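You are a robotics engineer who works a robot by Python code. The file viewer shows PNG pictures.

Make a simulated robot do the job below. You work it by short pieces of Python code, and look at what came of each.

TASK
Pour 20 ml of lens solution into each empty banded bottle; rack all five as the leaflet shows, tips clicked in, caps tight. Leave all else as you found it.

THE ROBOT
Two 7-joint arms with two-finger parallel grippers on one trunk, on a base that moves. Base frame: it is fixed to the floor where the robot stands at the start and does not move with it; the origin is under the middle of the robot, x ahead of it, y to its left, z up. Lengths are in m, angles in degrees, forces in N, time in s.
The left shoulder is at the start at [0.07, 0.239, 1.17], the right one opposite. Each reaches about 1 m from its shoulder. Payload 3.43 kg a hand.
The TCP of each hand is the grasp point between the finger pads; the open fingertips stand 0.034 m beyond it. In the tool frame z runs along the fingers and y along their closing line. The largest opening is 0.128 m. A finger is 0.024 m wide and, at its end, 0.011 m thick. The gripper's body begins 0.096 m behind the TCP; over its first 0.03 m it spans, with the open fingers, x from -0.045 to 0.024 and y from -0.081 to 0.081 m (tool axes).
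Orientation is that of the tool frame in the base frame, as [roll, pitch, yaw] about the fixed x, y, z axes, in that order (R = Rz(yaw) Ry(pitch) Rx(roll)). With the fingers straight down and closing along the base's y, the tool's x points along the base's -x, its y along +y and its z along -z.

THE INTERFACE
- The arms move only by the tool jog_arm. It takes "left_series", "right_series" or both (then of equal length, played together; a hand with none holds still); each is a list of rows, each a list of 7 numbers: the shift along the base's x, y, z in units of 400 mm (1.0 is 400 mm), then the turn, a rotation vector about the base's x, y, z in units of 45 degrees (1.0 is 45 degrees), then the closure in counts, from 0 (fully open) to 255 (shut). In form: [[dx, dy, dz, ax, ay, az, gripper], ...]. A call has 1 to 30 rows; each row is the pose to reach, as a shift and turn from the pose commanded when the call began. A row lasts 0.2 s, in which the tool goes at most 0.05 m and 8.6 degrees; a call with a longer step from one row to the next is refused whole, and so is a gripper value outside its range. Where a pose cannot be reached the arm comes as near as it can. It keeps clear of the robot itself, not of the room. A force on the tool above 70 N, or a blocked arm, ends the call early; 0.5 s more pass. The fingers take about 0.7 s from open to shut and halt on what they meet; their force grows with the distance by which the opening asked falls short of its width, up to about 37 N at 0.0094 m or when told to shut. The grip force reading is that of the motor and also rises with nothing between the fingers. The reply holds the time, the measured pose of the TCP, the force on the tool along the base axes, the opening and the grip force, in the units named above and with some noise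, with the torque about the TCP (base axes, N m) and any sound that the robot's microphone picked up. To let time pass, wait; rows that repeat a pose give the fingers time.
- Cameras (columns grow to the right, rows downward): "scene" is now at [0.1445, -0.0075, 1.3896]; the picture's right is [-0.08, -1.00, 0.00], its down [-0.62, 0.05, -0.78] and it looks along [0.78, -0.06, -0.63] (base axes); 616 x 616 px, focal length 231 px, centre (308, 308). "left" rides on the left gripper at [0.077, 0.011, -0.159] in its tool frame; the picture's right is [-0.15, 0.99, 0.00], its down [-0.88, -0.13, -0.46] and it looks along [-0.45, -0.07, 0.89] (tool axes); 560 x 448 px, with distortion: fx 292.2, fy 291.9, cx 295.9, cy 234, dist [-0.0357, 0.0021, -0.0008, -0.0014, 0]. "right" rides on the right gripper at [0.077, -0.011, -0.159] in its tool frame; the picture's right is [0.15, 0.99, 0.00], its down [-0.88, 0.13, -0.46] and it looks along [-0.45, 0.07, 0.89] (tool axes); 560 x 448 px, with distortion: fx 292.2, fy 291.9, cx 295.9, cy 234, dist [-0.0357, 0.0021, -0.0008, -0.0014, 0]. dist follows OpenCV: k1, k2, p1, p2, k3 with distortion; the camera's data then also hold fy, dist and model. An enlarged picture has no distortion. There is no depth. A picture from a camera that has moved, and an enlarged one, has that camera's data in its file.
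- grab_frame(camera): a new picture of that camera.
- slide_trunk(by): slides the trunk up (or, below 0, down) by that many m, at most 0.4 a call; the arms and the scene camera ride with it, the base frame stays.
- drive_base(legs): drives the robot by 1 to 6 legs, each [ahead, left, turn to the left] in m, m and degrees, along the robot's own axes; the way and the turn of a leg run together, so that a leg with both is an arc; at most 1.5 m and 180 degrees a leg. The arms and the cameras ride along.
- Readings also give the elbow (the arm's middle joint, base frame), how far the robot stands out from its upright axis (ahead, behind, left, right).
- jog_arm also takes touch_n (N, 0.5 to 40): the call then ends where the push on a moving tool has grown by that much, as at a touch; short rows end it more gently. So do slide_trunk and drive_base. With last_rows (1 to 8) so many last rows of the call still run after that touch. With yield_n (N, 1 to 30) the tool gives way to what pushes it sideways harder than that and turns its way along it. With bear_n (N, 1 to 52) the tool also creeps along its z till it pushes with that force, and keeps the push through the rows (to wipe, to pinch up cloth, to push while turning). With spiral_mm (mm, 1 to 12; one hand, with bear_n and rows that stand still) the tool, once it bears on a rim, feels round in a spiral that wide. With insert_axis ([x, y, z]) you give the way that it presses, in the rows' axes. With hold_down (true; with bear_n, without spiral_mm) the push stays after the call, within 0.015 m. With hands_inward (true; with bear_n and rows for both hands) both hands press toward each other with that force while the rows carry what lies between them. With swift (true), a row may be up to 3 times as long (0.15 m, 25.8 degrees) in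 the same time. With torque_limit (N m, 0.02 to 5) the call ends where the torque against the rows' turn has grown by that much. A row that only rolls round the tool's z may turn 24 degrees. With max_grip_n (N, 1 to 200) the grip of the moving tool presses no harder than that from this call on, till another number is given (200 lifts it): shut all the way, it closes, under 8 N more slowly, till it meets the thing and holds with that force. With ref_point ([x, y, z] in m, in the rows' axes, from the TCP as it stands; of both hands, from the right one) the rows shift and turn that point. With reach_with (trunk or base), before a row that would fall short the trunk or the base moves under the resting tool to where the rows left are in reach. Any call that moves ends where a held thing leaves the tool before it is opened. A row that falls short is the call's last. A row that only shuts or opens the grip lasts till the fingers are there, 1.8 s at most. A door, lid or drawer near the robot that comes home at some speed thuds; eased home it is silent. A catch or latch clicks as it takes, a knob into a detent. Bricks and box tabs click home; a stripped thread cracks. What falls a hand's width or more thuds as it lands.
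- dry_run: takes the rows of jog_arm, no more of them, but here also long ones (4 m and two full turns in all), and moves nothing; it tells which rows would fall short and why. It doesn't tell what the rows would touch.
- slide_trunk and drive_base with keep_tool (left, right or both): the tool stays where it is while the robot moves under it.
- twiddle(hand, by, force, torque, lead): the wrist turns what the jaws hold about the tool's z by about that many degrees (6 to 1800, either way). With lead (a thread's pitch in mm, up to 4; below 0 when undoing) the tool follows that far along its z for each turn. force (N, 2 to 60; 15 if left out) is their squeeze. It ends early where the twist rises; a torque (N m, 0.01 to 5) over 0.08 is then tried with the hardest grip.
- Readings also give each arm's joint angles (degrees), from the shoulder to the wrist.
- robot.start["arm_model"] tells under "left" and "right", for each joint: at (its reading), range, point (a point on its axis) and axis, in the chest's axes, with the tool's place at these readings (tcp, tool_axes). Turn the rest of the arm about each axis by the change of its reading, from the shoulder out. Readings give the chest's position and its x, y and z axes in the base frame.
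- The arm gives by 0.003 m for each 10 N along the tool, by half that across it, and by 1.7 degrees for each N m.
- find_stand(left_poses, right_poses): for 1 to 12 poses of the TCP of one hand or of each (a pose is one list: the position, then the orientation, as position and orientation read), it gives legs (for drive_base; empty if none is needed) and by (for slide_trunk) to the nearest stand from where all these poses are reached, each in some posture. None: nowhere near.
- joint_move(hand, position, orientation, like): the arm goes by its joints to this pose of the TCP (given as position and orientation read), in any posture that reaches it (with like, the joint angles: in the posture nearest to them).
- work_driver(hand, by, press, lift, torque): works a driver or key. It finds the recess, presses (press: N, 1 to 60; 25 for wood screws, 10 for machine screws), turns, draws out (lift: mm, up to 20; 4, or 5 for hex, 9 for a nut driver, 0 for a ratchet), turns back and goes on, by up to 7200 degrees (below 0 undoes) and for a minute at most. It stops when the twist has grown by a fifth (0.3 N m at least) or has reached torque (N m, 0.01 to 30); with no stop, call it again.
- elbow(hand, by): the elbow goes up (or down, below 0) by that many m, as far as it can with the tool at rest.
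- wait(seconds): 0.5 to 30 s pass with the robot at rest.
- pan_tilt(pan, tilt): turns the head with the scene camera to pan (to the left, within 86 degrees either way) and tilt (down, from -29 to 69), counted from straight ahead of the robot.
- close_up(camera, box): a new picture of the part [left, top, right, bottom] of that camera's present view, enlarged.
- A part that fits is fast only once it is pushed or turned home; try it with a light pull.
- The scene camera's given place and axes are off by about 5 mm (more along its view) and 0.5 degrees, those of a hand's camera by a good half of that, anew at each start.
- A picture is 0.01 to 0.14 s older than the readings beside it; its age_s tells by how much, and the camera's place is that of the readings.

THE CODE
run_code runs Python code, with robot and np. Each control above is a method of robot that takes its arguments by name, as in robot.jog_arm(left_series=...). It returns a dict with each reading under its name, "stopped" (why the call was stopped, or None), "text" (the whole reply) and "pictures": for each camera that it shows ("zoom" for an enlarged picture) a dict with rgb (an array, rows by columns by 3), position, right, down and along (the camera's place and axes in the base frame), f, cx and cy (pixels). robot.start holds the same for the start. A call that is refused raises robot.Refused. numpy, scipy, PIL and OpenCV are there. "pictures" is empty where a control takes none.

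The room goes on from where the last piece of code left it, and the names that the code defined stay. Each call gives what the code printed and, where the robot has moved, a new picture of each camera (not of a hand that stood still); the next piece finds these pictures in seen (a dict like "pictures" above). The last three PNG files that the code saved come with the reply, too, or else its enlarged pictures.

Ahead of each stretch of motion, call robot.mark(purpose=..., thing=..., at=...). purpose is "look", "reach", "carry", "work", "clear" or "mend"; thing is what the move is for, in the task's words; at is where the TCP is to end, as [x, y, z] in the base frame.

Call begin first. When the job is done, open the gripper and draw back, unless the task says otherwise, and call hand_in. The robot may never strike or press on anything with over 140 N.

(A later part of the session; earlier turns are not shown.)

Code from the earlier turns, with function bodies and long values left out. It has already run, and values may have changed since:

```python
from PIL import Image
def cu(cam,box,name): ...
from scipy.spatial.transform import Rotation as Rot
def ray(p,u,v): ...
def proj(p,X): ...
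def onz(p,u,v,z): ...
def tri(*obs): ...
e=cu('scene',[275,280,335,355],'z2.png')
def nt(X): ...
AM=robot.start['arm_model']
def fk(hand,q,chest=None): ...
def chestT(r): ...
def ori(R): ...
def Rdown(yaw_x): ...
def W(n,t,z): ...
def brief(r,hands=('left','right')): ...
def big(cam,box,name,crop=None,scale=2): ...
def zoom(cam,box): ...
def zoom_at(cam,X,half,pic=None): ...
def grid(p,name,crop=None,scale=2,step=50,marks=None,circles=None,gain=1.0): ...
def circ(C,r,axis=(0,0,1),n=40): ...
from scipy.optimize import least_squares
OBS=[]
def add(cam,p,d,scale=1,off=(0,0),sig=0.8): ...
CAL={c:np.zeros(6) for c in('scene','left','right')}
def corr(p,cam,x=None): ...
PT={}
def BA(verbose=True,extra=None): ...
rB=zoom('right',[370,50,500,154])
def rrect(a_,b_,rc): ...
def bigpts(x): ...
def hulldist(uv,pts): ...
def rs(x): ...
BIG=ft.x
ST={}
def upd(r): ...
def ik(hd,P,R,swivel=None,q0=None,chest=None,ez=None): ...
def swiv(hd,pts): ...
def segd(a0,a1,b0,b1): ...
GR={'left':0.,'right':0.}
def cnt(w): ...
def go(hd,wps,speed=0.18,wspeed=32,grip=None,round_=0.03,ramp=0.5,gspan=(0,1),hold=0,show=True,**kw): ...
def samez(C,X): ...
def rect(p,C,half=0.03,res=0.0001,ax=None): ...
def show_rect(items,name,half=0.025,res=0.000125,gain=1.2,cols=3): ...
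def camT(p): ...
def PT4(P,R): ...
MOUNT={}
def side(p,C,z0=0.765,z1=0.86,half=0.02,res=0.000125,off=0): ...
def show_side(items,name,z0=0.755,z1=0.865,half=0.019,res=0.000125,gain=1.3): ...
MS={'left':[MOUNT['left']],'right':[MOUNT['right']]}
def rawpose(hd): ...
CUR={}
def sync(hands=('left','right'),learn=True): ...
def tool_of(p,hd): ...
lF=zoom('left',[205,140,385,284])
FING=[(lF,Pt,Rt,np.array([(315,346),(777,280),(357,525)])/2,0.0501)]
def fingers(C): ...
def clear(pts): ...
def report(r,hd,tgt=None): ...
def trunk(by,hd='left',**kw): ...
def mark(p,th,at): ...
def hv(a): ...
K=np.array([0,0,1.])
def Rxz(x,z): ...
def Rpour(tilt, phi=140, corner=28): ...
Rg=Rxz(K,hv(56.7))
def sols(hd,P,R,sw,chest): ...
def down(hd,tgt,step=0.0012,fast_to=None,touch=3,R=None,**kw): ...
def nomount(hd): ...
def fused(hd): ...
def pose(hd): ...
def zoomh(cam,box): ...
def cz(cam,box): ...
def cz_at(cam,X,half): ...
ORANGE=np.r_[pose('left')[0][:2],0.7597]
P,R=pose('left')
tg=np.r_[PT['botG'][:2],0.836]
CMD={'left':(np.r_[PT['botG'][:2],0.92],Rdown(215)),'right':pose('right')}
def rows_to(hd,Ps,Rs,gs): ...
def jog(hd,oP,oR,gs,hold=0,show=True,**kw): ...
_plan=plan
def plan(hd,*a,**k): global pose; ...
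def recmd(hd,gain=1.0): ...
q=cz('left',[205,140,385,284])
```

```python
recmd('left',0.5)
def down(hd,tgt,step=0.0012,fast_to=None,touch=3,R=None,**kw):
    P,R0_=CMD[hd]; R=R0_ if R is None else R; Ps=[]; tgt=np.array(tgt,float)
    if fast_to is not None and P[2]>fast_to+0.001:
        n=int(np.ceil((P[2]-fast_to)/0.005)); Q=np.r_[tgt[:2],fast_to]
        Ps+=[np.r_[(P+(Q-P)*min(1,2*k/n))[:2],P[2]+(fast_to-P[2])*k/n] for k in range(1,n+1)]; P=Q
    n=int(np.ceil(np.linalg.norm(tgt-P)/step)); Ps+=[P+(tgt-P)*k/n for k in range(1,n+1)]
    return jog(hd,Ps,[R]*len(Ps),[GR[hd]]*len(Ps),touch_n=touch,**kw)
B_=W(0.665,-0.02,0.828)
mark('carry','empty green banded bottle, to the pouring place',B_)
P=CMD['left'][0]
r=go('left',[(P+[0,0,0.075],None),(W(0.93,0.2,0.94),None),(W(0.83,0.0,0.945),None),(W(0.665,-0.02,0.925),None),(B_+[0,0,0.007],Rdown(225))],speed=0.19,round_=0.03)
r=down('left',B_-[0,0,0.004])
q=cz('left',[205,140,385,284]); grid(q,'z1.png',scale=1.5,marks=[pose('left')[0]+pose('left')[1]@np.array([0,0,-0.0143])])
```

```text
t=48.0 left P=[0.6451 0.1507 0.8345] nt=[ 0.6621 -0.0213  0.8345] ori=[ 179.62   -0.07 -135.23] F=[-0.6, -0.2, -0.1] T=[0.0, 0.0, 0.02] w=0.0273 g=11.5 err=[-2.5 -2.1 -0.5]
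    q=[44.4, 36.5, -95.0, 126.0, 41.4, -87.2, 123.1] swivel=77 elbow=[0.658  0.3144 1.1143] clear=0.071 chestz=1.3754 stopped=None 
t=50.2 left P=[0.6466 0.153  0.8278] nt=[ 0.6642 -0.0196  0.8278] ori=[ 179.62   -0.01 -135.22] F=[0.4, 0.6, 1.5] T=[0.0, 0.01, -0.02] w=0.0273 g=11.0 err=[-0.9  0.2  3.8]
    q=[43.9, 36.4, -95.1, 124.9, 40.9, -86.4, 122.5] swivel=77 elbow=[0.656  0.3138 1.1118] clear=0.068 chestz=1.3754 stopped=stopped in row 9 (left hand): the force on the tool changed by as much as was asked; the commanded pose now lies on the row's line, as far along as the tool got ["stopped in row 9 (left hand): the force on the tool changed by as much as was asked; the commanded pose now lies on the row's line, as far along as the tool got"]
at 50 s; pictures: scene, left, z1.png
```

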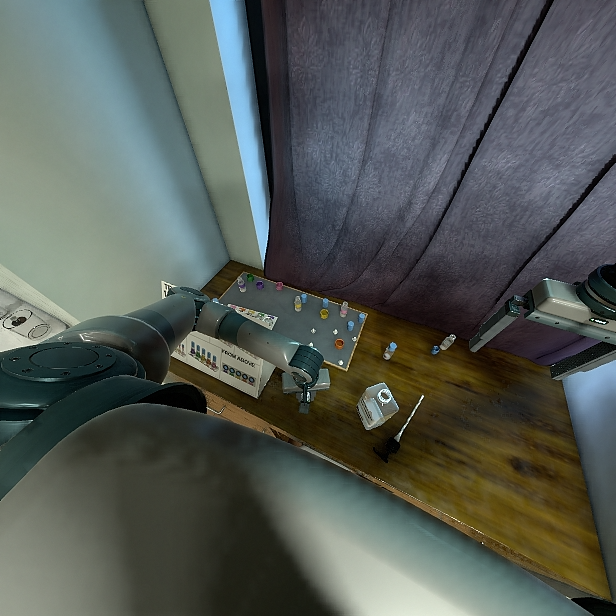

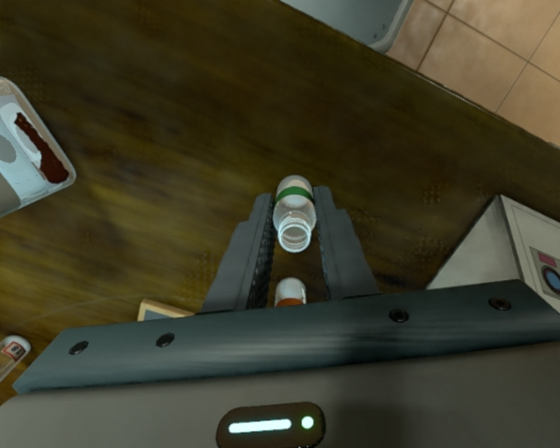

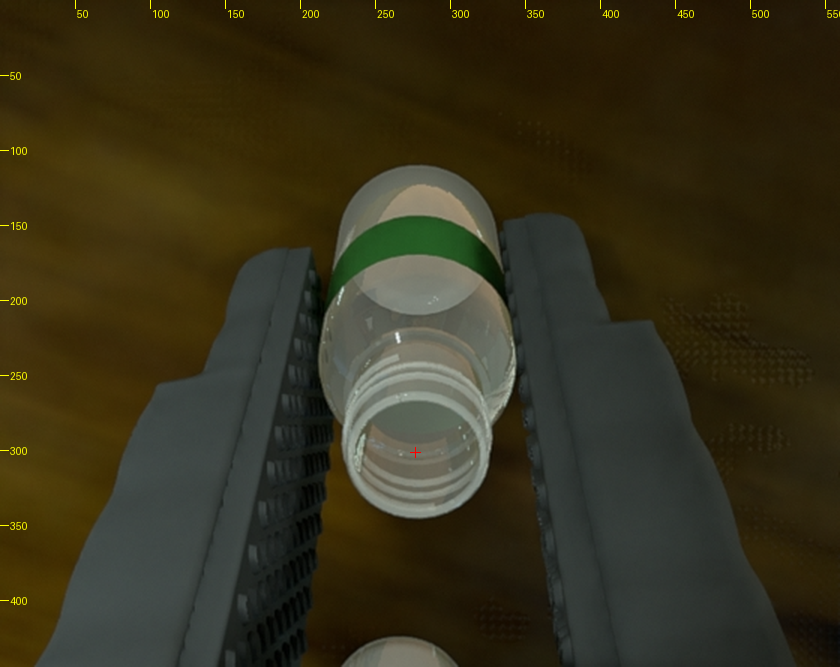

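```python
GREEN=np.r_[pose('left')[0][:2],0.7597]
P,R=CMD['left']; park=W(0.76,0.16,1.09)
mark('clear','green banded bottle',park)
r=jog('left',[P,P],[R,R],[cnt(0.05)]*2,show=False)
r=go('left',[(P+[0,0,0.10],None),(W(0.71,0.04,1.08),None),(park,Rdown(205))],speed=0.18,hold=1); recmd('left')
sync()
BC=np.array([0.7397,-0.0398,0.895]); pre=BC-0.10*hv(56.7)+0.09*K
qp,e_,pts=ik('right',pre,Rg,65,[-7,41,-59,110,61,27,137]); print(qp.round(0),e_,nt(pts[3]),nt(pts[5]))
q0=np.array(ST['right_joint angles'])
for s_ in np.linspace(0,1,11):
    T,pts=fk('right',q0+(qp-q0)*s_,chestT(ST)); tips=[nt((T@np.array([0,y,0.034,1]))[:3]) for y in(-0.075,0.075)]
    print(round(s_,1),nt(T[:3,3]).round(3),tips[0].round(3),tips[1].round(3),'elbow',nt(pts[3]).round(3),'wrist',nt(pts[5]).round(3))
```

```text
t=55.0 left P=[0.6929 0.3505 1.0888] nt=[0.76   0.1593 1.0888] ori=[-179.82   -0.04 -154.65] F=[0.1, 0.4, -0.2] T=[0.03, 0.0, 0.01] w=0.0502 g=0.0 err=[ 0.2 -0.7 -1.2]
    q=[69.7, 65.4, -74.8, 135.0, 81.6, -93.3, 79.3] swivel=85 elbow=[0.6053 0.463  1.3126] clear=0.261 chestz=1.3762 stopped=None 
[-38.  43. -26. 128.  21.  15. 172.] 0.2958989183466221 [ 0.219  -0.6672  1.1016] [ 0.4532 -0.453   0.9851]
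0.0 [ 0.784 -0.403  1.207] [ 0.783 -0.478  1.173] [ 0.785 -0.328  1.173] elbow [ 0.69  -0.693  1.296] wrist [ 0.783 -0.403  1.443]
0.1 [ 0.722 -0.351  1.163] [ 0.679 -0.41   1.124] [ 0.746 -0.276  1.138] elbow [ 0.672 -0.69   1.241] wrist [ 0.789 -0.406  1.382]
0.2 [ 0.661 -0.305  1.15 ] [ 0.586 -0.338  1.138] [ 0.699 -0.243  1.113] elbow [ 0.644 -0.688  1.191] wrist [ 0.786 -0.41   1.321]
0.3 [ 0.614 -0.269  1.163] [ 0.539 -0.273  1.197] [ 0.643 -0.223  1.101] elbow [ 0.606 -0.686  1.146] wrist [ 0.773 -0.414  1.26 ]
0.4 [ 0.591 -0.244  1.189] [ 0.554 -0.227  1.26 ] [ 0.583 -0.212  1.114] elbow [ 0.561 -0.683  1.109] wrist [ 0.75  -0.419  1.202]
0.5 [ 0.595 -0.233  1.211] [ 0.615 -0.203  1.286] [ 0.54  -0.208  1.156] elbow [ 0.509 -0.68   1.081] wrist [ 0.718 -0.424  1.148]
0.6 [ 0.618 -0.233  1.216] [ 0.681 -0.195  1.254] [ 0.538 -0.214  1.212] elbow [ 0.452 -0.678  1.063] wrist [ 0.678 -0.429  1.099]
0.7 [ 0.649 -0.243  1.194] [ 0.716 -0.197  1.179] [ 0.587 -0.233  1.248] elbow [ 0.393 -0.675  1.056] wrist [ 0.63  -0.434  1.057]
0.8 [ 0.67  -0.259  1.142] [ 0.703 -0.201  1.094] [ 0.663 -0.265  1.224] elbow [ 0.333 -0.672  1.06 ] wrist [ 0.576 -0.44   1.024]
0.9 [ 0.667 -0.278  1.068] [ 0.658 -0.207  1.028] [ 0.718 -0.301  1.128] elbow [ 0.274 -0.67   1.075] wrist [ 0.516 -0.446  0.999]
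1.0 [ 0.63  -0.296  0.985] [ 0.605 -0.218  0.985] [ 0.705 -0.33   0.985] elbow [ 0.219 -0.667  1.102] wrist [ 0.453 -0.453  0.985]
at 55 s; pictures: scene, left
```

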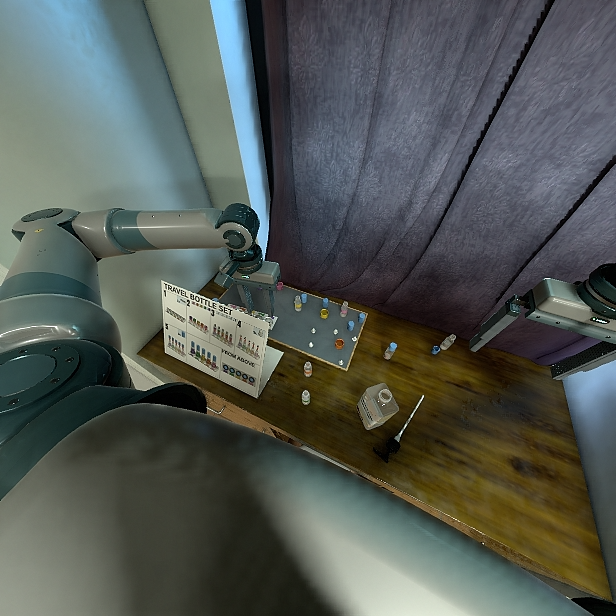

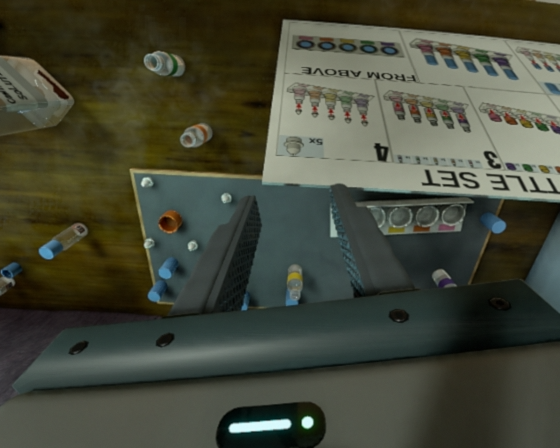

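```python
for back,up,sw in[(0.03,0.13,70),(0.03,0.13,80),(0.0,0.13,70),(0.015,0.06,70),(0,0,70),(0,0,80)]:
    qp,e_,pts=ik('right',BC-back*hv(56.7)+up*K,Rg,sw,[-7,41,-59,110,61,27,137]); print(back,up,sw,qp.round(0),round(e_,2),nt(pts[3]),nt(pts[5]))
pre=BC-0.02*hv(56.7)+0.13*K
qp,e_,pts=ik('right',pre,Rg,75,[-7,41,-59,110,61,27,137]); print(qp)
for s_ in np.linspace(0,1,11):
    T,pts=fk('right',q0+(qp-q0)*s_,chestT(ST)); tips=[nt((T@np.array([0,y,0.034,1]))[:3]) for y in(-0.075,0.075)]
    print(round(s_,1),nt(T[:3,3]).round(3),tips[0].round(3),tips[1].round(3),'cam',nt((T@np.array([0.1,0,-0.16,1]))[:3]).round(3))
lM=zoomh('left',[110,30,260,165]); sM=zoom('scene',[270,345,345,420])
grid(corr(lM,'left'),'z1.png',scale=2,circles=[(ORANGE+0.0827*K,0.0085),(GREEN+0.0827*K,0.0085)]);grid(corr(sM,'scene'),'z2.png',scale=1.5,circles=[(ORANGE+0.0827*K,0.0085),(GREEN+0.0827*K,0.0085)])
```

```text
0.03 0.13 70 [-17.  47. -46. 134.  95.  18. 102.] 0.0 [ 0.3262 -0.6888  1.0768] [ 0.5056 -0.4069  1.0249]
0.03 0.13 80 [ -7.  52. -60. 134.  95.  28. 104.] 0.0 [ 0.3754 -0.7114  1.0931] [ 0.5056 -0.4069  1.0249]
0.0 0.13 70 [ -2.  49. -61. 133. 103.  27.  97.] 0.0 [ 0.3974 -0.6949  1.0745] [ 0.528  -0.3869  1.0249]
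0.015 0.06 70 [ -9.  46. -56. 121.  75.  24. 123.] 0.0 [ 0.3599 -0.6774  1.0601] [ 0.5168 -0.3969  0.9549]
0 0 70 [ -3.  43. -65. 110.  66.  31. 133.] 0.0 [ 0.3918 -0.6591  1.0423] [ 0.528  -0.3869  0.895 ]
0 0 80 [  7.  45. -78. 110.  75.  39. 128.] 0.0 [ 0.4384 -0.6711  1.0549] [ 0.528  -0.3869  0.895 ]
[ -6.6743  50.7578 -58.5237 133.6682  97.7594  26.1711 101.0909]
0.0 [ 0.784 -0.403  1.207] [ 0.783 -0.478  1.173] [ 0.785 -0.328  1.173] cam [ 0.683 -0.402  1.367]
0.1 [ 0.693 -0.359  1.175] [ 0.659 -0.425  1.139] [ 0.7   -0.281  1.15 ] cam [ 0.668 -0.367  1.362]
0.2 [ 0.61  -0.327  1.19 ] [ 0.548 -0.38   1.18 ] [ 0.621 -0.251  1.16 ] cam [ 0.678 -0.339  1.366]
0.3 [ 0.558 -0.306  1.24 ] [ 0.495 -0.348  1.272] [ 0.56  -0.237  1.195] cam [ 0.71  -0.318  1.351]
0.4 [ 0.551 -0.296  1.299] [ 0.52  -0.325  1.369] [ 0.525 -0.237  1.248] cam [ 0.74  -0.301  1.302]
0.5 [ 0.588 -0.293  1.34 ] [ 0.61  -0.307  1.418] [ 0.527 -0.248  1.308] cam [ 0.74  -0.287  1.229]
0.6 [ 0.65  -0.293  1.343] [ 0.716 -0.286  1.392] [ 0.573 -0.268  1.354] cam [ 0.7   -0.279  1.162]
0.7 [ 0.713 -0.29   1.299] [ 0.789 -0.259  1.299] [ 0.654 -0.289  1.357] cam [ 0.637 -0.28   1.127]
0.8 [ 0.749 -0.281  1.216] [ 0.797 -0.225  1.18 ] [ 0.741 -0.303  1.296] cam [ 0.583 -0.294  1.128]
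0.9 [ 0.742 -0.265  1.116] [ 0.745 -0.191  1.08 ] [ 0.79  -0.3    1.173] cam [ 0.562 -0.319  1.139]
1.0 [ 0.689 -0.243  1.025] [ 0.665 -0.165  1.025] [ 0.764 -0.277  1.025] cam [ 0.57  -0.35   1.125]
at 55 s; pictures: z1.png, z2.png
```

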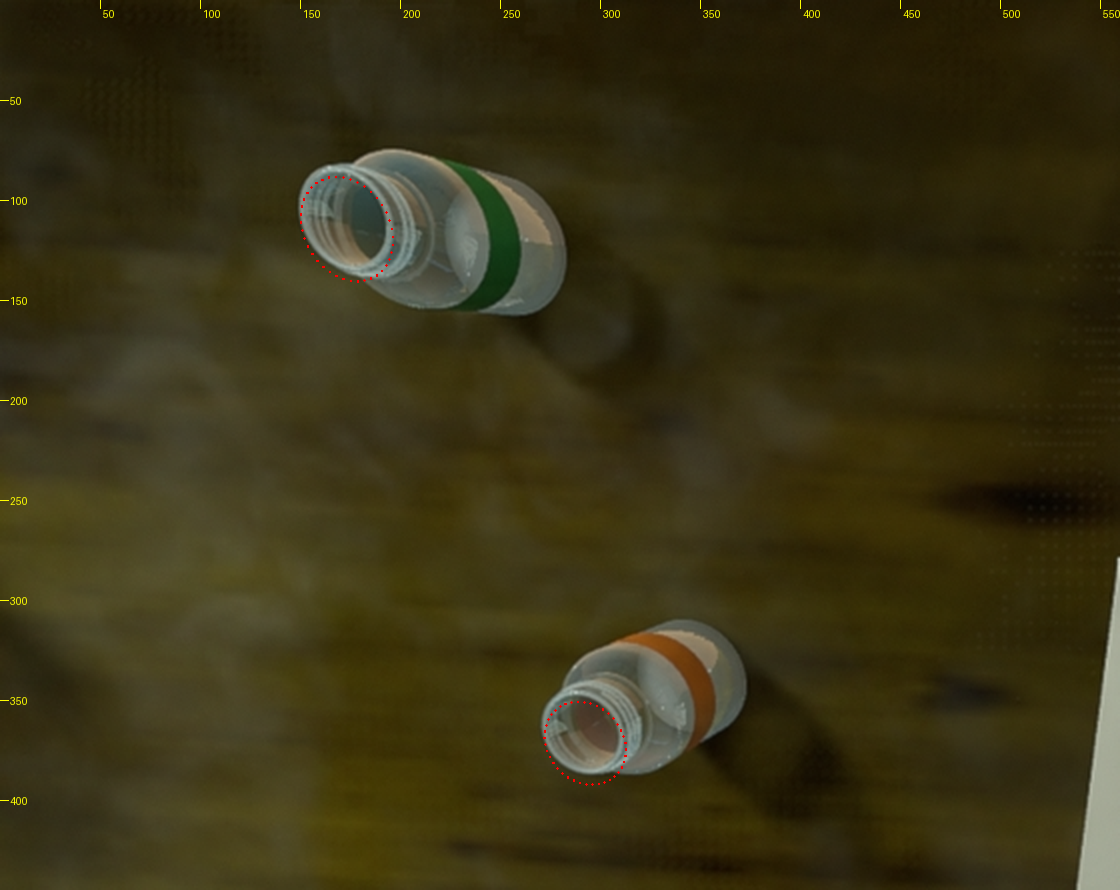

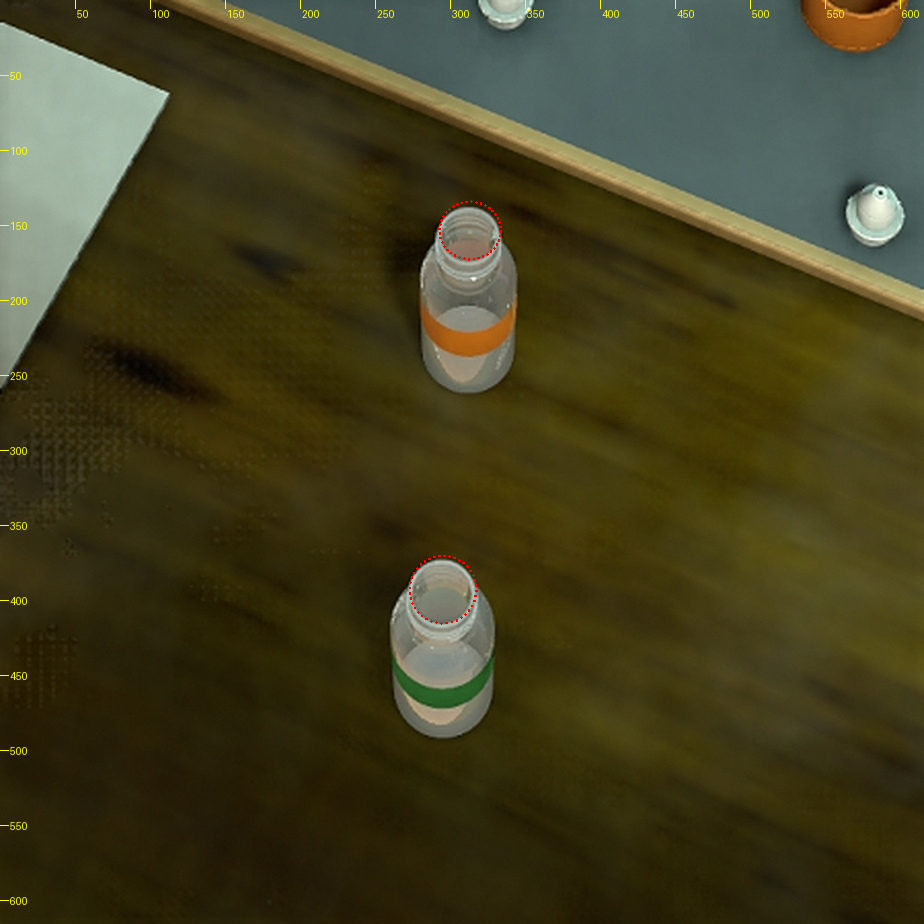

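```python
CMD['right']=pose('right'); Pr,Rr=CMD['right']
def simpath(hd,oP,oR,sws,q=None,every=3):
    q=np.array(ST[hd+'_joint angles']) if q is None else q
    for i,(P,R) in enumerate(zip(oP,oR)):
        q,e_,pts=ik(hd,P,R,np.interp(i,[0,len(oP)-1],sws),q)
        if i%every==0 or i==len(oP)-1: print(i,q.round(0),round(e_,1),nt(P).round(3))
    return q
T,pts=fk('right',ST['right_joint angles'],chestT(ST)); sw0=swiv('right',pts); print(sw0)
oP,oR,gs=plan('right',[(pre,Rg)],wspeed=36); print(len(oP),np.degrees(Rot.from_matrix(Rg@Rr.T).magnitude()))
simpath('right',oP,oR,[sw0,75])
print(robot.dry_run(right_series=rows_to('right',oP[1::2],oR[1::2],gs[1::2]))['text'])
```

```text
65.88427904167146
24 150.35028941274143
0 [  70.   48.  -53.  129.  -86.  115. -101.] 0.0 [ 0.787 -0.401  1.202]
3 [ 65.  53. -51. 129. -83. 101. -93.] 0.0 [ 0.775 -0.382  1.18 ]
6 [ 53.  58. -46. 131. -82.  86. -85.] 0.0 [ 0.761 -0.36   1.155]
9 [ 35.  61. -36. 134. -84.  70. -78.] 0.0 [ 0.748 -0.337  1.131]
12 [ 14.  60. -26. 136. -88.  53. -72.] 0.0 [ 0.734 -0.315  1.106]
15 [ -4.  56. -21. 138. -97.  36. -64.] 0.0 [ 0.72  -0.293  1.081]
18 [ -15.   51.  -26.  138. -112.   16.  -51.] 0.0 [ 0.706 -0.271  1.056]
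21 [ -24.   40.  -30.  135. -164.    4.   -1.] 0.2 [ 0.693 -0.249  1.032]
23 [ -27.   35.  -28.  134. -164.    2.   -2.] 0.4 [ 0.689 -0.243  1.025]
every row is in reach
at 55 s; pictures: scene
```

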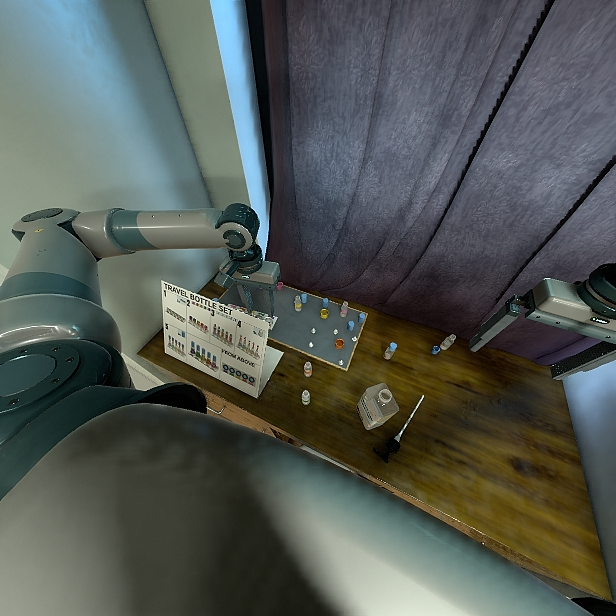

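```python
AMr=[list(x) for x in AM['right']['range']]; AM['right']['range'][6]=[-230,172]
GM=GREEN+0.0827*K; OM=ORANGE+0.0827*K
for phi in(130,145,160):
  for corner in(15,22,30):
    out=[]
    for M in(GM,OM):
      for sw in(55,70,85):
        R=Rpour(93,phi,corner); P=M+0.017*K-0.078*R[:,0]
        q_,e_,pts=ik('right',P,R,sw,[38,21,-114,116,-36,-70,-170]); out.append((int(q_[5]),int(q_[6])))
      out.append(nt(pts[5]).round(2).tolist())
    print(phi,corner,out)
AM['right']['range']=AMr
```

```text
130 15 [(-86, -173), (-97, -164), (-105, -154), [0.49, -0.18, 0.92], (-70, -177), (-80, -168), (-88, -158), [0.58, -0.15, 0.92]]
130 22 [(-87, -177), (-96, -167), (-103, -155), [0.5, -0.18, 0.95], (-72, -183), (-80, -172), (-87, -161), [0.59, -0.15, 0.95]]
130 30 [(-87, -181), (-95, -170), (-101, -157), [0.51, -0.17, 0.98], (-74, -189), (-80, -177), (-85, -164), [0.6, -0.14, 0.98]]
145 15 [(-57, -179), (-68, -171), (-78, -163), [0.54, -0.22, 0.92], (-44, -183), (-54, -173), (-64, -163), [0.63, -0.19, 0.92]]
145 22 [(-59, -188), (-69, -177), (-78, -167), [0.54, -0.22, 0.95], (-48, -194), (-55, -181), (-63, -169), [0.64, -0.18, 0.95]]
145 30 [(-63, -196), (-71, -184), (-78, -171), [0.55, -0.21, 0.98], (-53, -204), (-58, -190), (-63, -176), [0.65, -0.17, 0.98]]
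160 15 [(-28, -189), (-39, -176), (-50, -166), [0.59, -0.25, 0.92], (-19, -194), (-29, -174), (-39, -162), [0.69, -0.22, 0.92]]
160 22 [(-33, -206), (-41, -188), (-51, -175), [0.6, -0.24, 0.95], (-25, -215), (-31, -192), (-39, -174), [0.69, -0.21, 0.95]]
160 30 [(-42, -218), (-47, -200), (-53, -184), [0.61, -0.23, 0.98], (-35, -228), (-37, -207), (-41, -187), [0.7, -0.2, 0.98]]
at 55 s; pictures: none, as the robot has not moved
```

```python
mark('reach','lens solution bottle',BC)
try:
    r=upd(robot.joint_move(hand='right',position=[float(x) for x in pre],orientation=[float(x) for x in ori(Rg)],like=[float(x) for x in qp])); sync(); CMD['right']=(pre.copy(),Rg.copy()); report(r,'right',pre)
except robot.Refused as ex: print('refused',ex)
print(ori(Rg))
```

```text
solution.py:74: UserWarning: Gimbal lock detected. Setting third angle to zero since it is not possible to uniquely determine all angles.
t=61.5 right P=[ 0.7291 -0.0566  1.0238] nt=[ 0.6896 -0.2434  1.0238] ori=[-167.79  -89.82   44.37] F=[0.9, -0.2, 0.4] T=[0.02, 0.02, 0.01] w=0.1281 g=0.1 err=[ 0.4 -0.1 -1.2]
    q=[-7.5, 50.5, -57.7, 133.9, 98.3, 25.7, 100.2] swivel=74 elbow=[ 0.3713 -0.7034  1.0837] clear=0.536 chestz=1.3763 stopped=None 
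[-123.3  -90.     0. ]
at 62 s; pictures: scene, right
```

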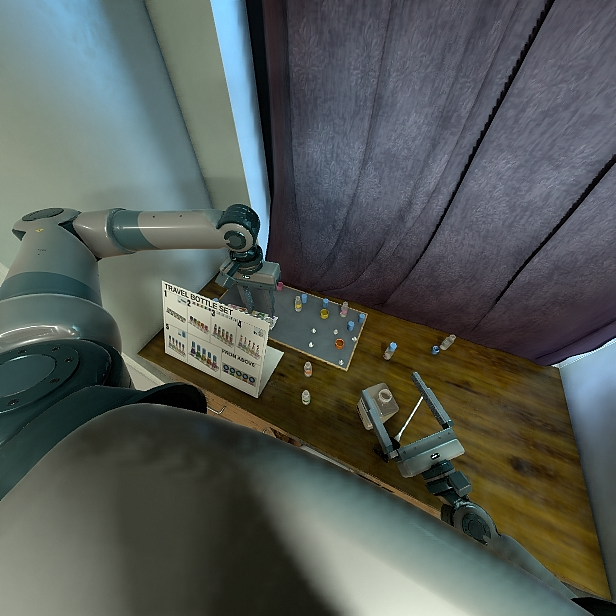

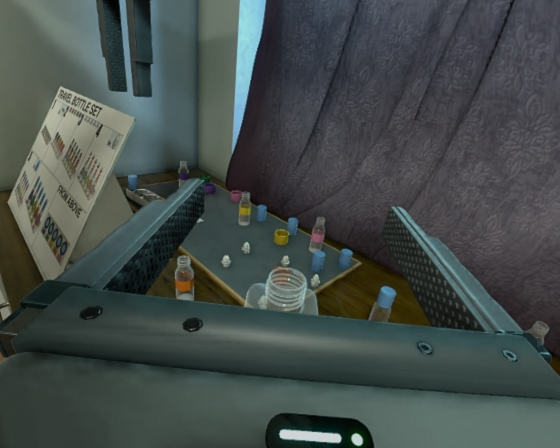

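```python
import warnings; warnings.filterwarnings('ignore')
for hd,sg in(('left',1),('right',-1)):
    print(hd,MOUNT[hd][:3,3],len(MS[hd])); MOUNT[hd][:3,3]=[0.0772,0.011*sg,-0.159]
_sync=sync
def sync(hands=('left','right')): _sync(hands,learn=False)
rN=zoomh('right',[165,170,415,370]); q=corr(rN,'right')
grid(q,'z1.png',scale=2.2,marks=[PT[k] for k in('tipB','tipC','tipD','tipE','cupY','botK','botY','cap1','cap2','cap3','cap4','cupK','cF','bigM')]+[OM])
```

```text
left [ 0.0774  0.0116 -0.1594] 20
right [ 0.0794 -0.0108 -0.1587] 5
at 62 s; pictures: z1.png
```

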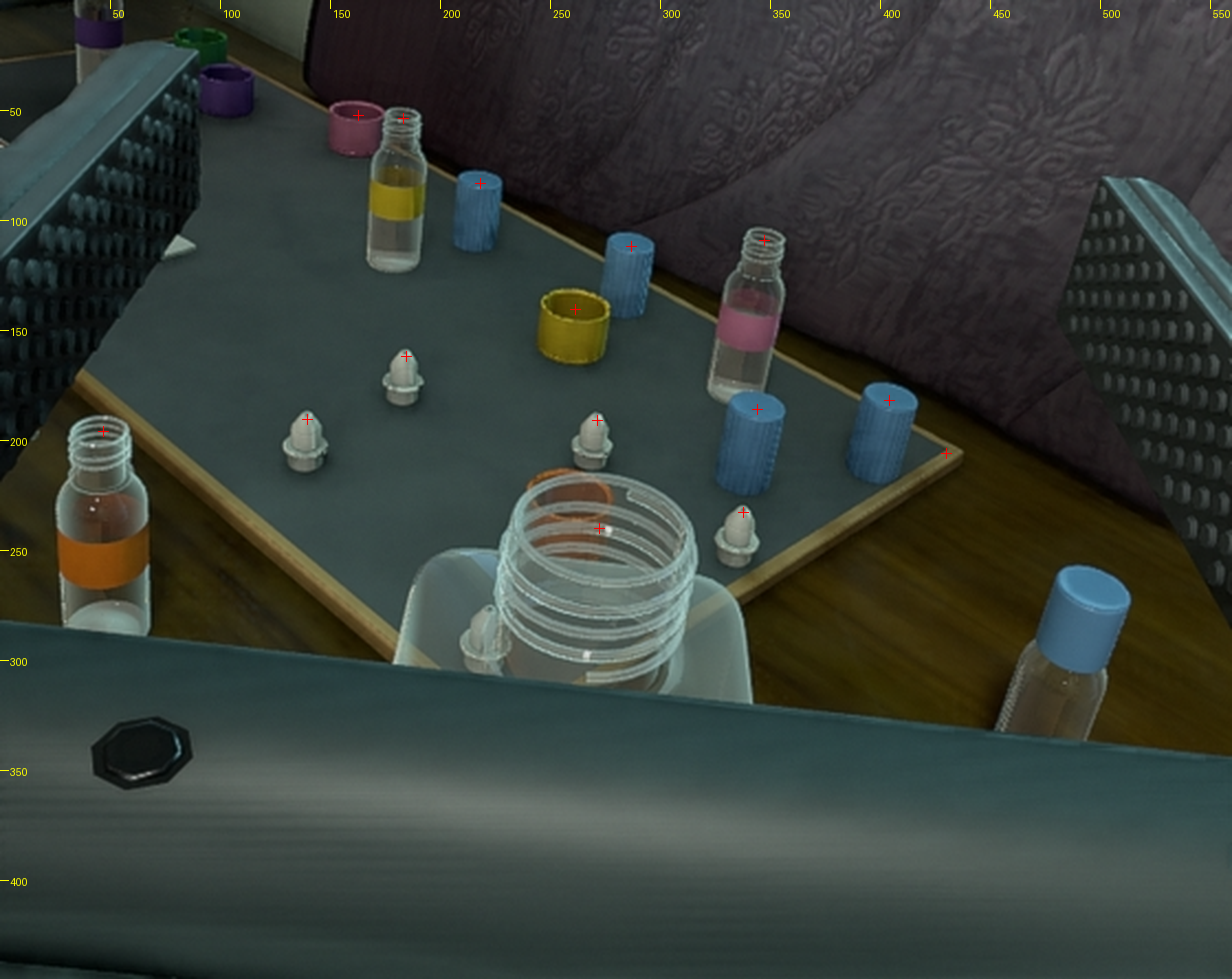

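```python
add('right',rN,dict(tipB=(307,413),tipC=(405,351),tipD=(597,414),tipE=(743,508),cupY=(574,303),botK=(764,238),botY=(402,115),cap1=(479,179),cap2=(630,243),cap3=(756,407),cap4=(890,398),cupK=(356,109),cupP=(227,75),cupG=(201,36),bigM=(599,528),oM=(100,429)),2.2,sig=0.7)
add('left',lM,dict(gM=(345,218),oM=(585,733)),2,sig=0.8); add('scene',sM,dict(gM=(442,593),oM=(468,235),tipA=(880,192)),1.5,sig=0.8)
FINGR=[(rN,*rN['tool'],np.array([(197,49),(1103,178)])/2.2)]
def fingersR(C):
    r=[]
    for p,Pt,Rt,uv in FINGR:
        q=corr(p,'right',C['right']); L_=[]
        for u,v in uv:
            o,d_=ray(q,u,v); o=Rt.T@(o-Pt); d_=Rt.T@d_; L_.append(o+d_*(0.034-o[2])/d_[2])
        r+=[(L_[0][1]+L_[1][1])/2/0.0003,(L_[0][0]-L_[1][0])/0.0004,((L_[0][0]+L_[1][0])/2-0.0113)/0.0006]; fingersR.L=np.array(L_)
    return r
# left finger observation re-expressed with the frozen mount
p_=dict(lF); Pt,Rt=FING[0][1:3]; T=PT4(Pt,Rt)@MOUNT['left']; p_['position']=T[:3,3]; p_['right'],p_['down'],p_['along']=T[:3,:3].T
FING[0]=(p_,Pt,Rt,*FING[0][3:])
def fingers(C):
    r=[]
    for p,Pt,Rt,uv,w in FING:
        q=corr(p,'left',C['left']); L_=[]
        for u,v in uv:
            o,d_=ray(q,u,v); o=Rt.T@(o-Pt); d_=Rt.T@d_; L_.append(o+d_*(0.034-o[2])/d_[2])
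        r+=[(L_[0][1]+L_[1][1])/2/0.00015,(L_[0][0]-L_[1][0])/0.0003,(L_[0][0]+L_[2][0])/2/0.0004]; fingers.L=np.array(L_)
    return r
def BA(verbose=True,extra=None,show=None):
    names=sorted({o[2] for o in OBS}); names=[k for k in names if sum(o[2]==k for o in OBS)>=2]
    stands={}
    for o in OBS:
        if o[2] in names: stands.setdefault((o[0],tuple(np.round(o[1]['position'],5))),{}).setdefault(id(o[1]),[]).append(o)
    X0=[PT[k] if k in PT else tri(*[(o[1],o[3],o[4]) for o in OBS if o[2]==k])[0] for k in names]
    cams=['scene','left','right']; vk=list(stands); ix={k:i for i,k in enumerate(names)}
    sg=np.array([([0.0005]*3+[np.radians(0.08)]*3) if 'tool' in list(stands[k].values())[0][0][1] else ([0.001]*3+[np.radians(0.12)]*3) for k in vk])
    pre_=[[(os_[0][1],os_[0][0],np.array([ix[o[2]] for o in os_]),np.array([[o[3],o[4]] for o in os_]),np.array([[o[5]] for o in os_])) for os_ in stands[k].values()] for k in vk]
    def res(x):
        C={c:x[6*i:6*i+6] for i,c in enumerate(cams)}; X=x[18:18+3*len(names)].reshape(-1,3); V=x[18+3*len(names):].reshape(-1,6); r=[]
        for j,vs in enumerate(pre_):
            for p,cam,ii,uv,s_ in vs:
                r.append(((np.atleast_2d(proj(corr(p,cam,C[cam]+V[j]),X[ii]))-uv)/s_).ravel())
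        for c in cams:
            s=1 if c=='scene' else 0.55
            r+=[C[c][:3]/(0.004*s),C[c][3:]/np.radians(0.4*s)]
        r.append((V/sg).ravel())
        if extra: r.append(np.array(extra(C,{k:X[i] for i,k in enumerate(names)})))
        return np.concatenate(r)
    x0=np.r_[np.concatenate([CAL[c] for c in cams]),np.ravel(X0),np.zeros(6*len(vk))]
    s=least_squares(res,x0,loss='soft_l1',f_scale=2,x_scale=0.001,max_nfev=12)
    for i,c in enumerate(cams): CAL[c]=s.x[6*i:6*i+6].copy()
    for i,k in enumerate(names): PT[k]=s.x[18+3*i:21+3*i].copy()
    sd=np.sqrt(np.diag(np.linalg.pinv(s.jac.T@s.jac)))
    print('rms',np.sqrt(np.mean(s.fun**2)),'max',np.abs(s.fun).max())
    for i,c in enumerate(cams): print(c,CAL[c][:3]*1000,np.degrees(CAL[c][3:]),'sd',sd[6*i:6*i+3]*1000,np.degrees(sd[6*i+3:6*i+6]))
    for i,k in enumerate(names):
        if show is None or k in show: print(k,PT[k],nt(PT[k]),(sd[18+3*i:21+3*i]*1000).round(1))
    return s
EX=lambda C,X:list(samez(C,X))+fingers(C)+fingersR(C)+[(X['gM'][2]-X['botY'][2]+0.008)/0.0004,(X['oM'][2]-X['gM'][2])/0.0002]
s=BA(extra=EX); EX(CAL,PT); print(fingers.L*1000,fingersR.L*1000); print(GM,OM)
```

```text
rms 0.7218972513282788 max 3.717053584380494
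scene [-2.7473  0.0545 -8.011 ] [0.0804 0.5947 0.481 ] sd [1.3399 1.5431 1.6436] [0.1109 0.1037 0.1113]
left [0.6954 1.2157 1.6983] [-0.0249  0.139  -0.2091] sd [0.3433 0.5295 1.0892] [0.0985 0.0872 0.0921]
right [-1.4235 -1.0158  0.7317] [-0.1992  0.0952  0.0512] sd [0.4186 0.5395 1.1628] [0.0817 0.0788 0.0954]
bigM [ 0.74   -0.0393  0.9728] [ 0.7046 -0.2294  0.9728] [0.6 0.6 0.9]
botG [0.8422 0.6195 0.8509] [0.9739 0.3804 0.8509] [0.8 0.9 1. ]
botK [1.0254 0.2496 0.851 ] [ 1.0551 -0.0243  0.851 ] [0.9 0.7 1. ]
botO [0.8574 0.533  0.8509] [0.9661 0.2929 0.8509] [0.7 0.7 1. ]
botP [0.8557 0.6998 0.851 ] [1.0077 0.4544 0.851 ] [0.9 1.1 1. ]
botY [0.9294 0.4227 0.851 ] [1.0072 0.1678 0.851 ] [0.7 0.7 1. ]
cF [1.0935 0.173  0.7681] [ 1.101  -0.1159  0.7681] [1.1 0.8 1.2]
cFL [0.9405 0.7919 0.7681] [1.1134 0.5214 0.7681] [1.2 1.5 1.2]
cN [0.8255 0.1059 0.7681] [ 0.8248 -0.1113  0.7681] [0.7 0.6 1.1]
cNL [0.6709 0.7252 0.7681] [0.8357 0.5268 0.7681] [1.  1.3 1.2]
cap1 [0.9823 0.4325 0.8062] [1.0608 0.1636 0.8062] [0.8 0.7 1. ]
cap2 [1.0201 0.3408 0.8061] [1.0736 0.0652 0.8061] [0.9 0.7 1.1]
cap3 [0.9854 0.1895 0.8061] [ 1.0009 -0.072   0.8061] [0.9 0.7 1.1]
cap4 [1.0473 0.1744 0.8061] [ 1.0568 -0.1027  0.8061] [1.  0.8 1.1]
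cap5 [0.7204 0.7217 0.8061] [0.8827 0.5107 0.8061] [0.9 1.2 1.1]
cupG [0.9278 0.7256 0.7926] [1.084  0.4608 0.7926] [1.  1.3 1.1]
cupK [0.9741 0.5748 0.7926] [1.0897 0.3031 0.7926] [1.  0.9 1.1]
cupO [0.8903 0.1803 0.7926] [ 0.9066 -0.0562  0.7926] [0.7 0.6 1.1]
cupP [0.9203 0.6524 0.7926] [1.0578 0.392  0.7926] [1.  1.1 1.1]
cupY [0.9722 0.3128 0.7926] [1.0201 0.0505 0.7926] [0.8 0.7 1.1]
gM [0.646  0.1523 0.843 ] [ 0.6634 -0.0201  0.843 ] [0.7 0.7 1. ]
oM [0.7267 0.2077 0.8429] [0.7557 0.0126 0.8429] [0.6 0.6 1. ]
pL [0.7572 0.6879 0.7719] [0.9095 0.4685 0.7719] [0.9 1.3 1.6]
pR [0.8398 0.4634 0.7719] [0.9311 0.2303 0.7719] [0.8 0.7 1.6]
s1 [0.7921 0.4757 0.7866] [0.8882 0.2544 0.7866] [0.7 0.7 1.3]
s2 [0.7765 0.5186 0.7866] [0.8843 0.3    0.7866] [0.7 0.7 1.3]
s3 [0.7607 0.5617 0.7866] [0.8802 0.3457 0.7866] [0.8 0.8 1.3]
s4 [0.745  0.6049 0.7866] [0.8762 0.3914 0.7866] [0.8 0.9 1.3]
s5 [0.7292 0.648  0.7866] [0.872  0.4372 0.7866] [0.8 1.1 1.3]
tipA [0.8317 0.1339 0.7925] [ 0.838  -0.0859  0.7925] [0.7 0.6 1. ]
tipB [0.8198 0.2663 0.7925] [0.8608 0.045  0.7925] [0.7 0.6 1. ]
tipC [0.8774 0.2984 0.7925] [0.9248 0.0611 0.7925] [0.7 0.6 1. ]
tipD [0.9296 0.2245 0.7925] [ 0.9561 -0.0238  0.7925] [0.8 0.6 1. ]
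tipE [0.9488 0.1466 0.7925] [ 0.9544 -0.104   0.7925] [0.8 0.6 1. ]
wL [0.6962 0.6679 0.7864] [0.8453 0.4649 0.7864] [0.9 1.3 1.7]
wR [0.7796 0.4407 0.7864] [0.8671 0.2239 0.7864] [0.7 0.7 1.6]
[[ 11.3591 -26.114   34.    ]
 [ 11.6034  26.0902  34.    ]
 [-11.221  -25.775   34.    ]] [[ 11.4586 -65.468   34.    ]
 [ 10.9919  65.3626  34.    ]]
[0.6466 0.153  0.8424] [0.7278 0.2084 0.8424]
at 62 s; pictures: none, as the robot has not moved
```

```python
BC=np.r_[PT['bigM'][:2],0.895]; GM=PT['gM'].copy(); OM=PT['oM'].copy()
recmd('right',0.6)
r=go('right',[(BC,Rg)],speed=0.12,grip=cnt(0.09),hold=1); recmd('right',0.8)
q=cz('right',[150,20,450,330]); BIG[0:2]=BC[:2]
grid(q,'z1.png',scale=2.2,circles=[(PT['bigM'],0.014)],marks=list(bigpts(BIG)[32::4]))
q2=cz_at('scene',BC,45); grid(q2,'z2.png',scale=1.5)
```

```text
t=63.5 right P=[ 0.7382 -0.0387  0.8945] nt=[ 0.703  -0.2284  0.8945] ori=[-23.43 -89.87 -99.97] F=[0.4, 0.5, 0.3] T=[0.02, -0.01, 0.02] w=0.0902 g=0.1 err=[-1.9  0.5 -0.5]
    q=[-1.9, 42.9, -66.4, 109.7, 67.0, 31.9, 132.5] swivel=70 elbow=[ 0.3949 -0.6602  1.0428] clear=0.497 chestz=1.3763 stopped=None
at 64 s; pictures: scene, right, z1.png, z2.png
```

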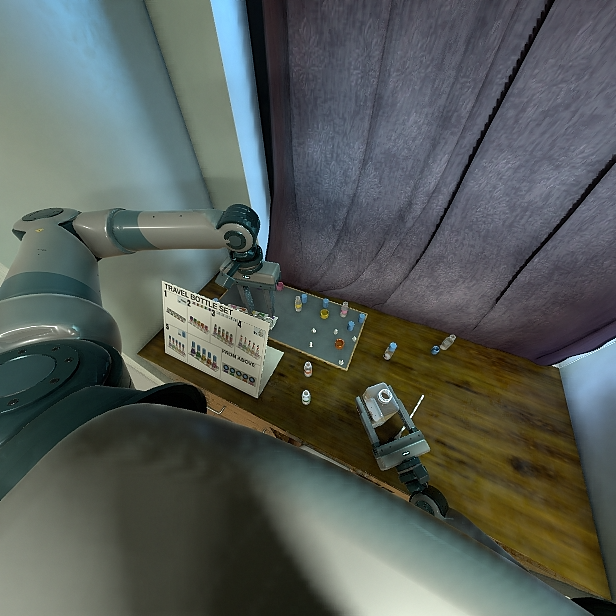

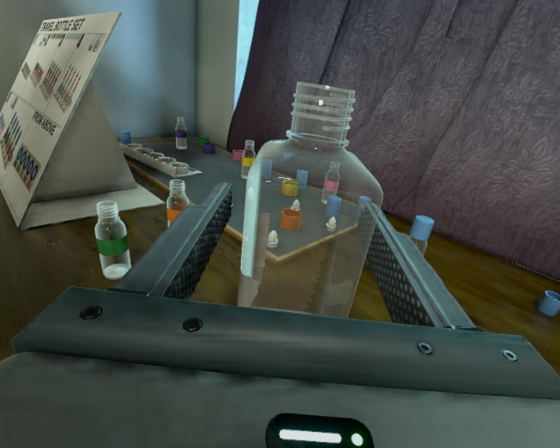

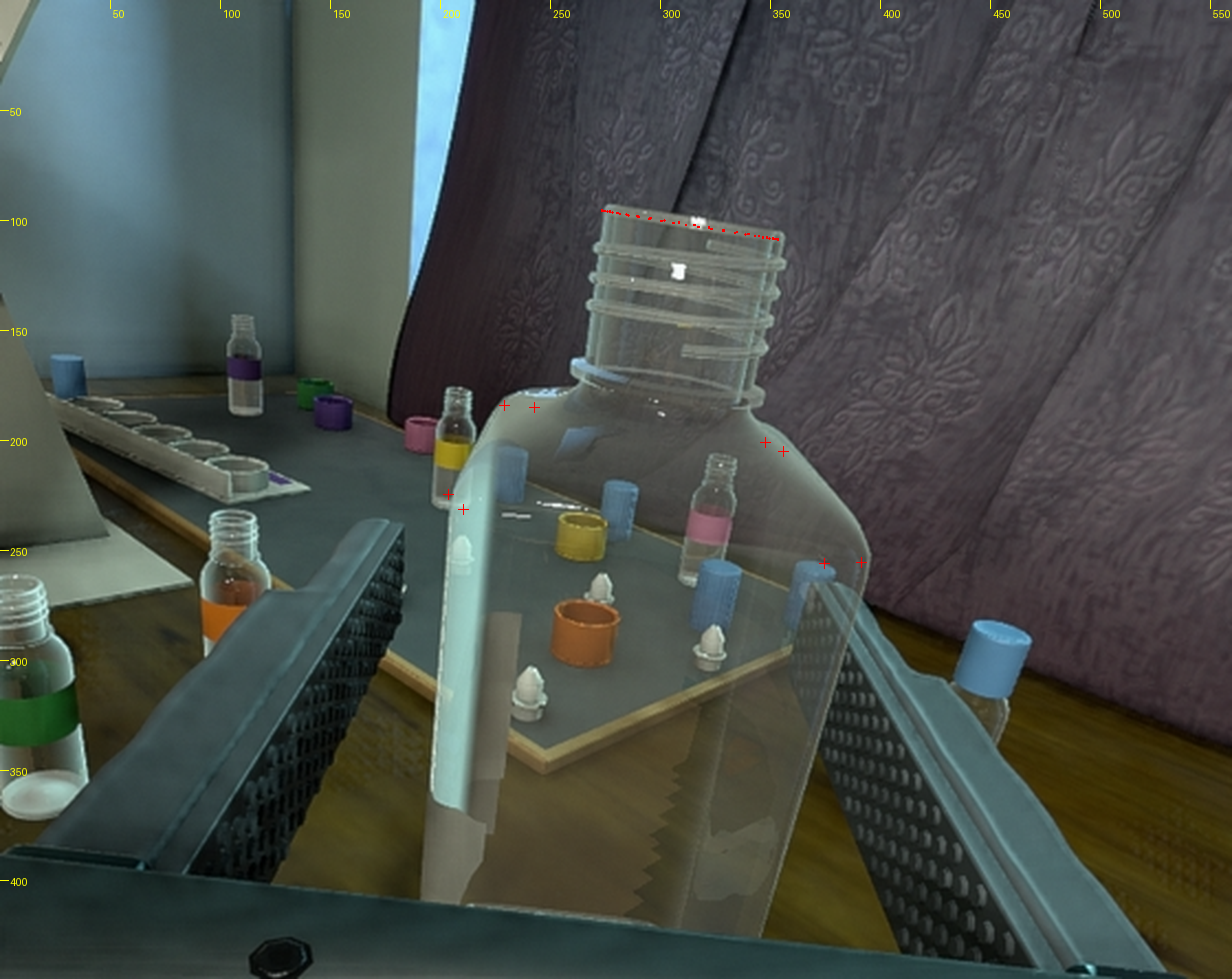

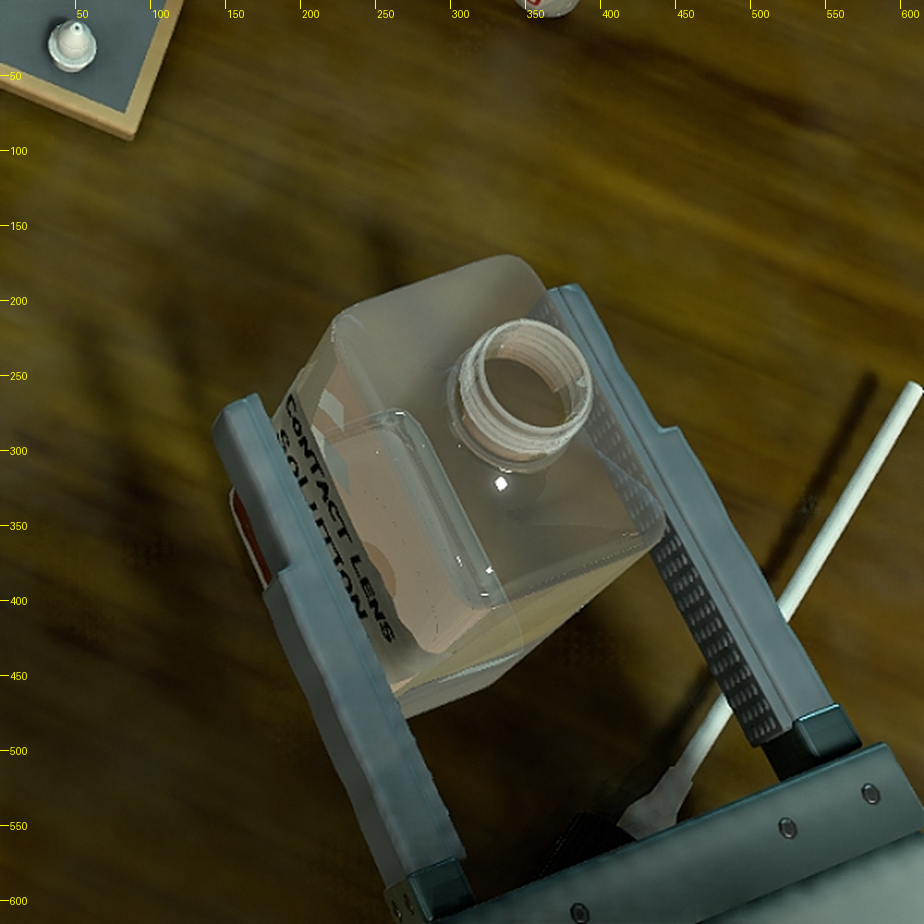

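```python
r=jog('right',[BC]*3,[Rg]*3,[GR['right'],255,255],max_grip_n=28); recmd('right',0.5)
HOME=(pose('right')[0].copy(),pose('right')[1].copy())
rO=zoomh('right',[260,60,385,160]); qO=corr(rO,'right'); grid(qO,'z1.png',scale=2,circles=[(PT['bigM'],0.014)])
x=BIG.copy(); x[3:6]=[0.078,0.059,0.007]
ims=[]
for p,cam in((e,'scene'),(rB,'right')):
    mk=[]
    for z in(0.795,0.805): x[6]=z; mk+=list(bigpts(x)[:32:2])
    ims.append(grid(corr(p,cam),None,scale=2,marks=mk,crop=(140,360,440,600) if cam=='scene' else (30,80,330,400),gain=1.3))
out=Image.new('RGB',(1200,640)); out.paste(ims[0],(0,0)); out.paste(ims[1],(600,0)); out.save('z2.png')
```

```text
t=65.0 right P=[ 0.7402 -0.0403  0.8942] nt=[ 0.7046 -0.2306  0.8942] ori=[-128.33  -89.7     4.97] F=[0.4, -0.2, 0.4] T=[0.06, -0.03, -0.01] w=0.063 g=25.8 err=[ 0.2 -1.1 -0.8]
    q=[-1.9, 43.2, -66.2, 109.9, 67.5, 31.6, 132.3] swivel=71 elbow=[ 0.3952 -0.662   1.0443] clear=0.499 chestz=1.3763 stopped=None
at 65 s; pictures: scene, right, z1.png, z2.png
```

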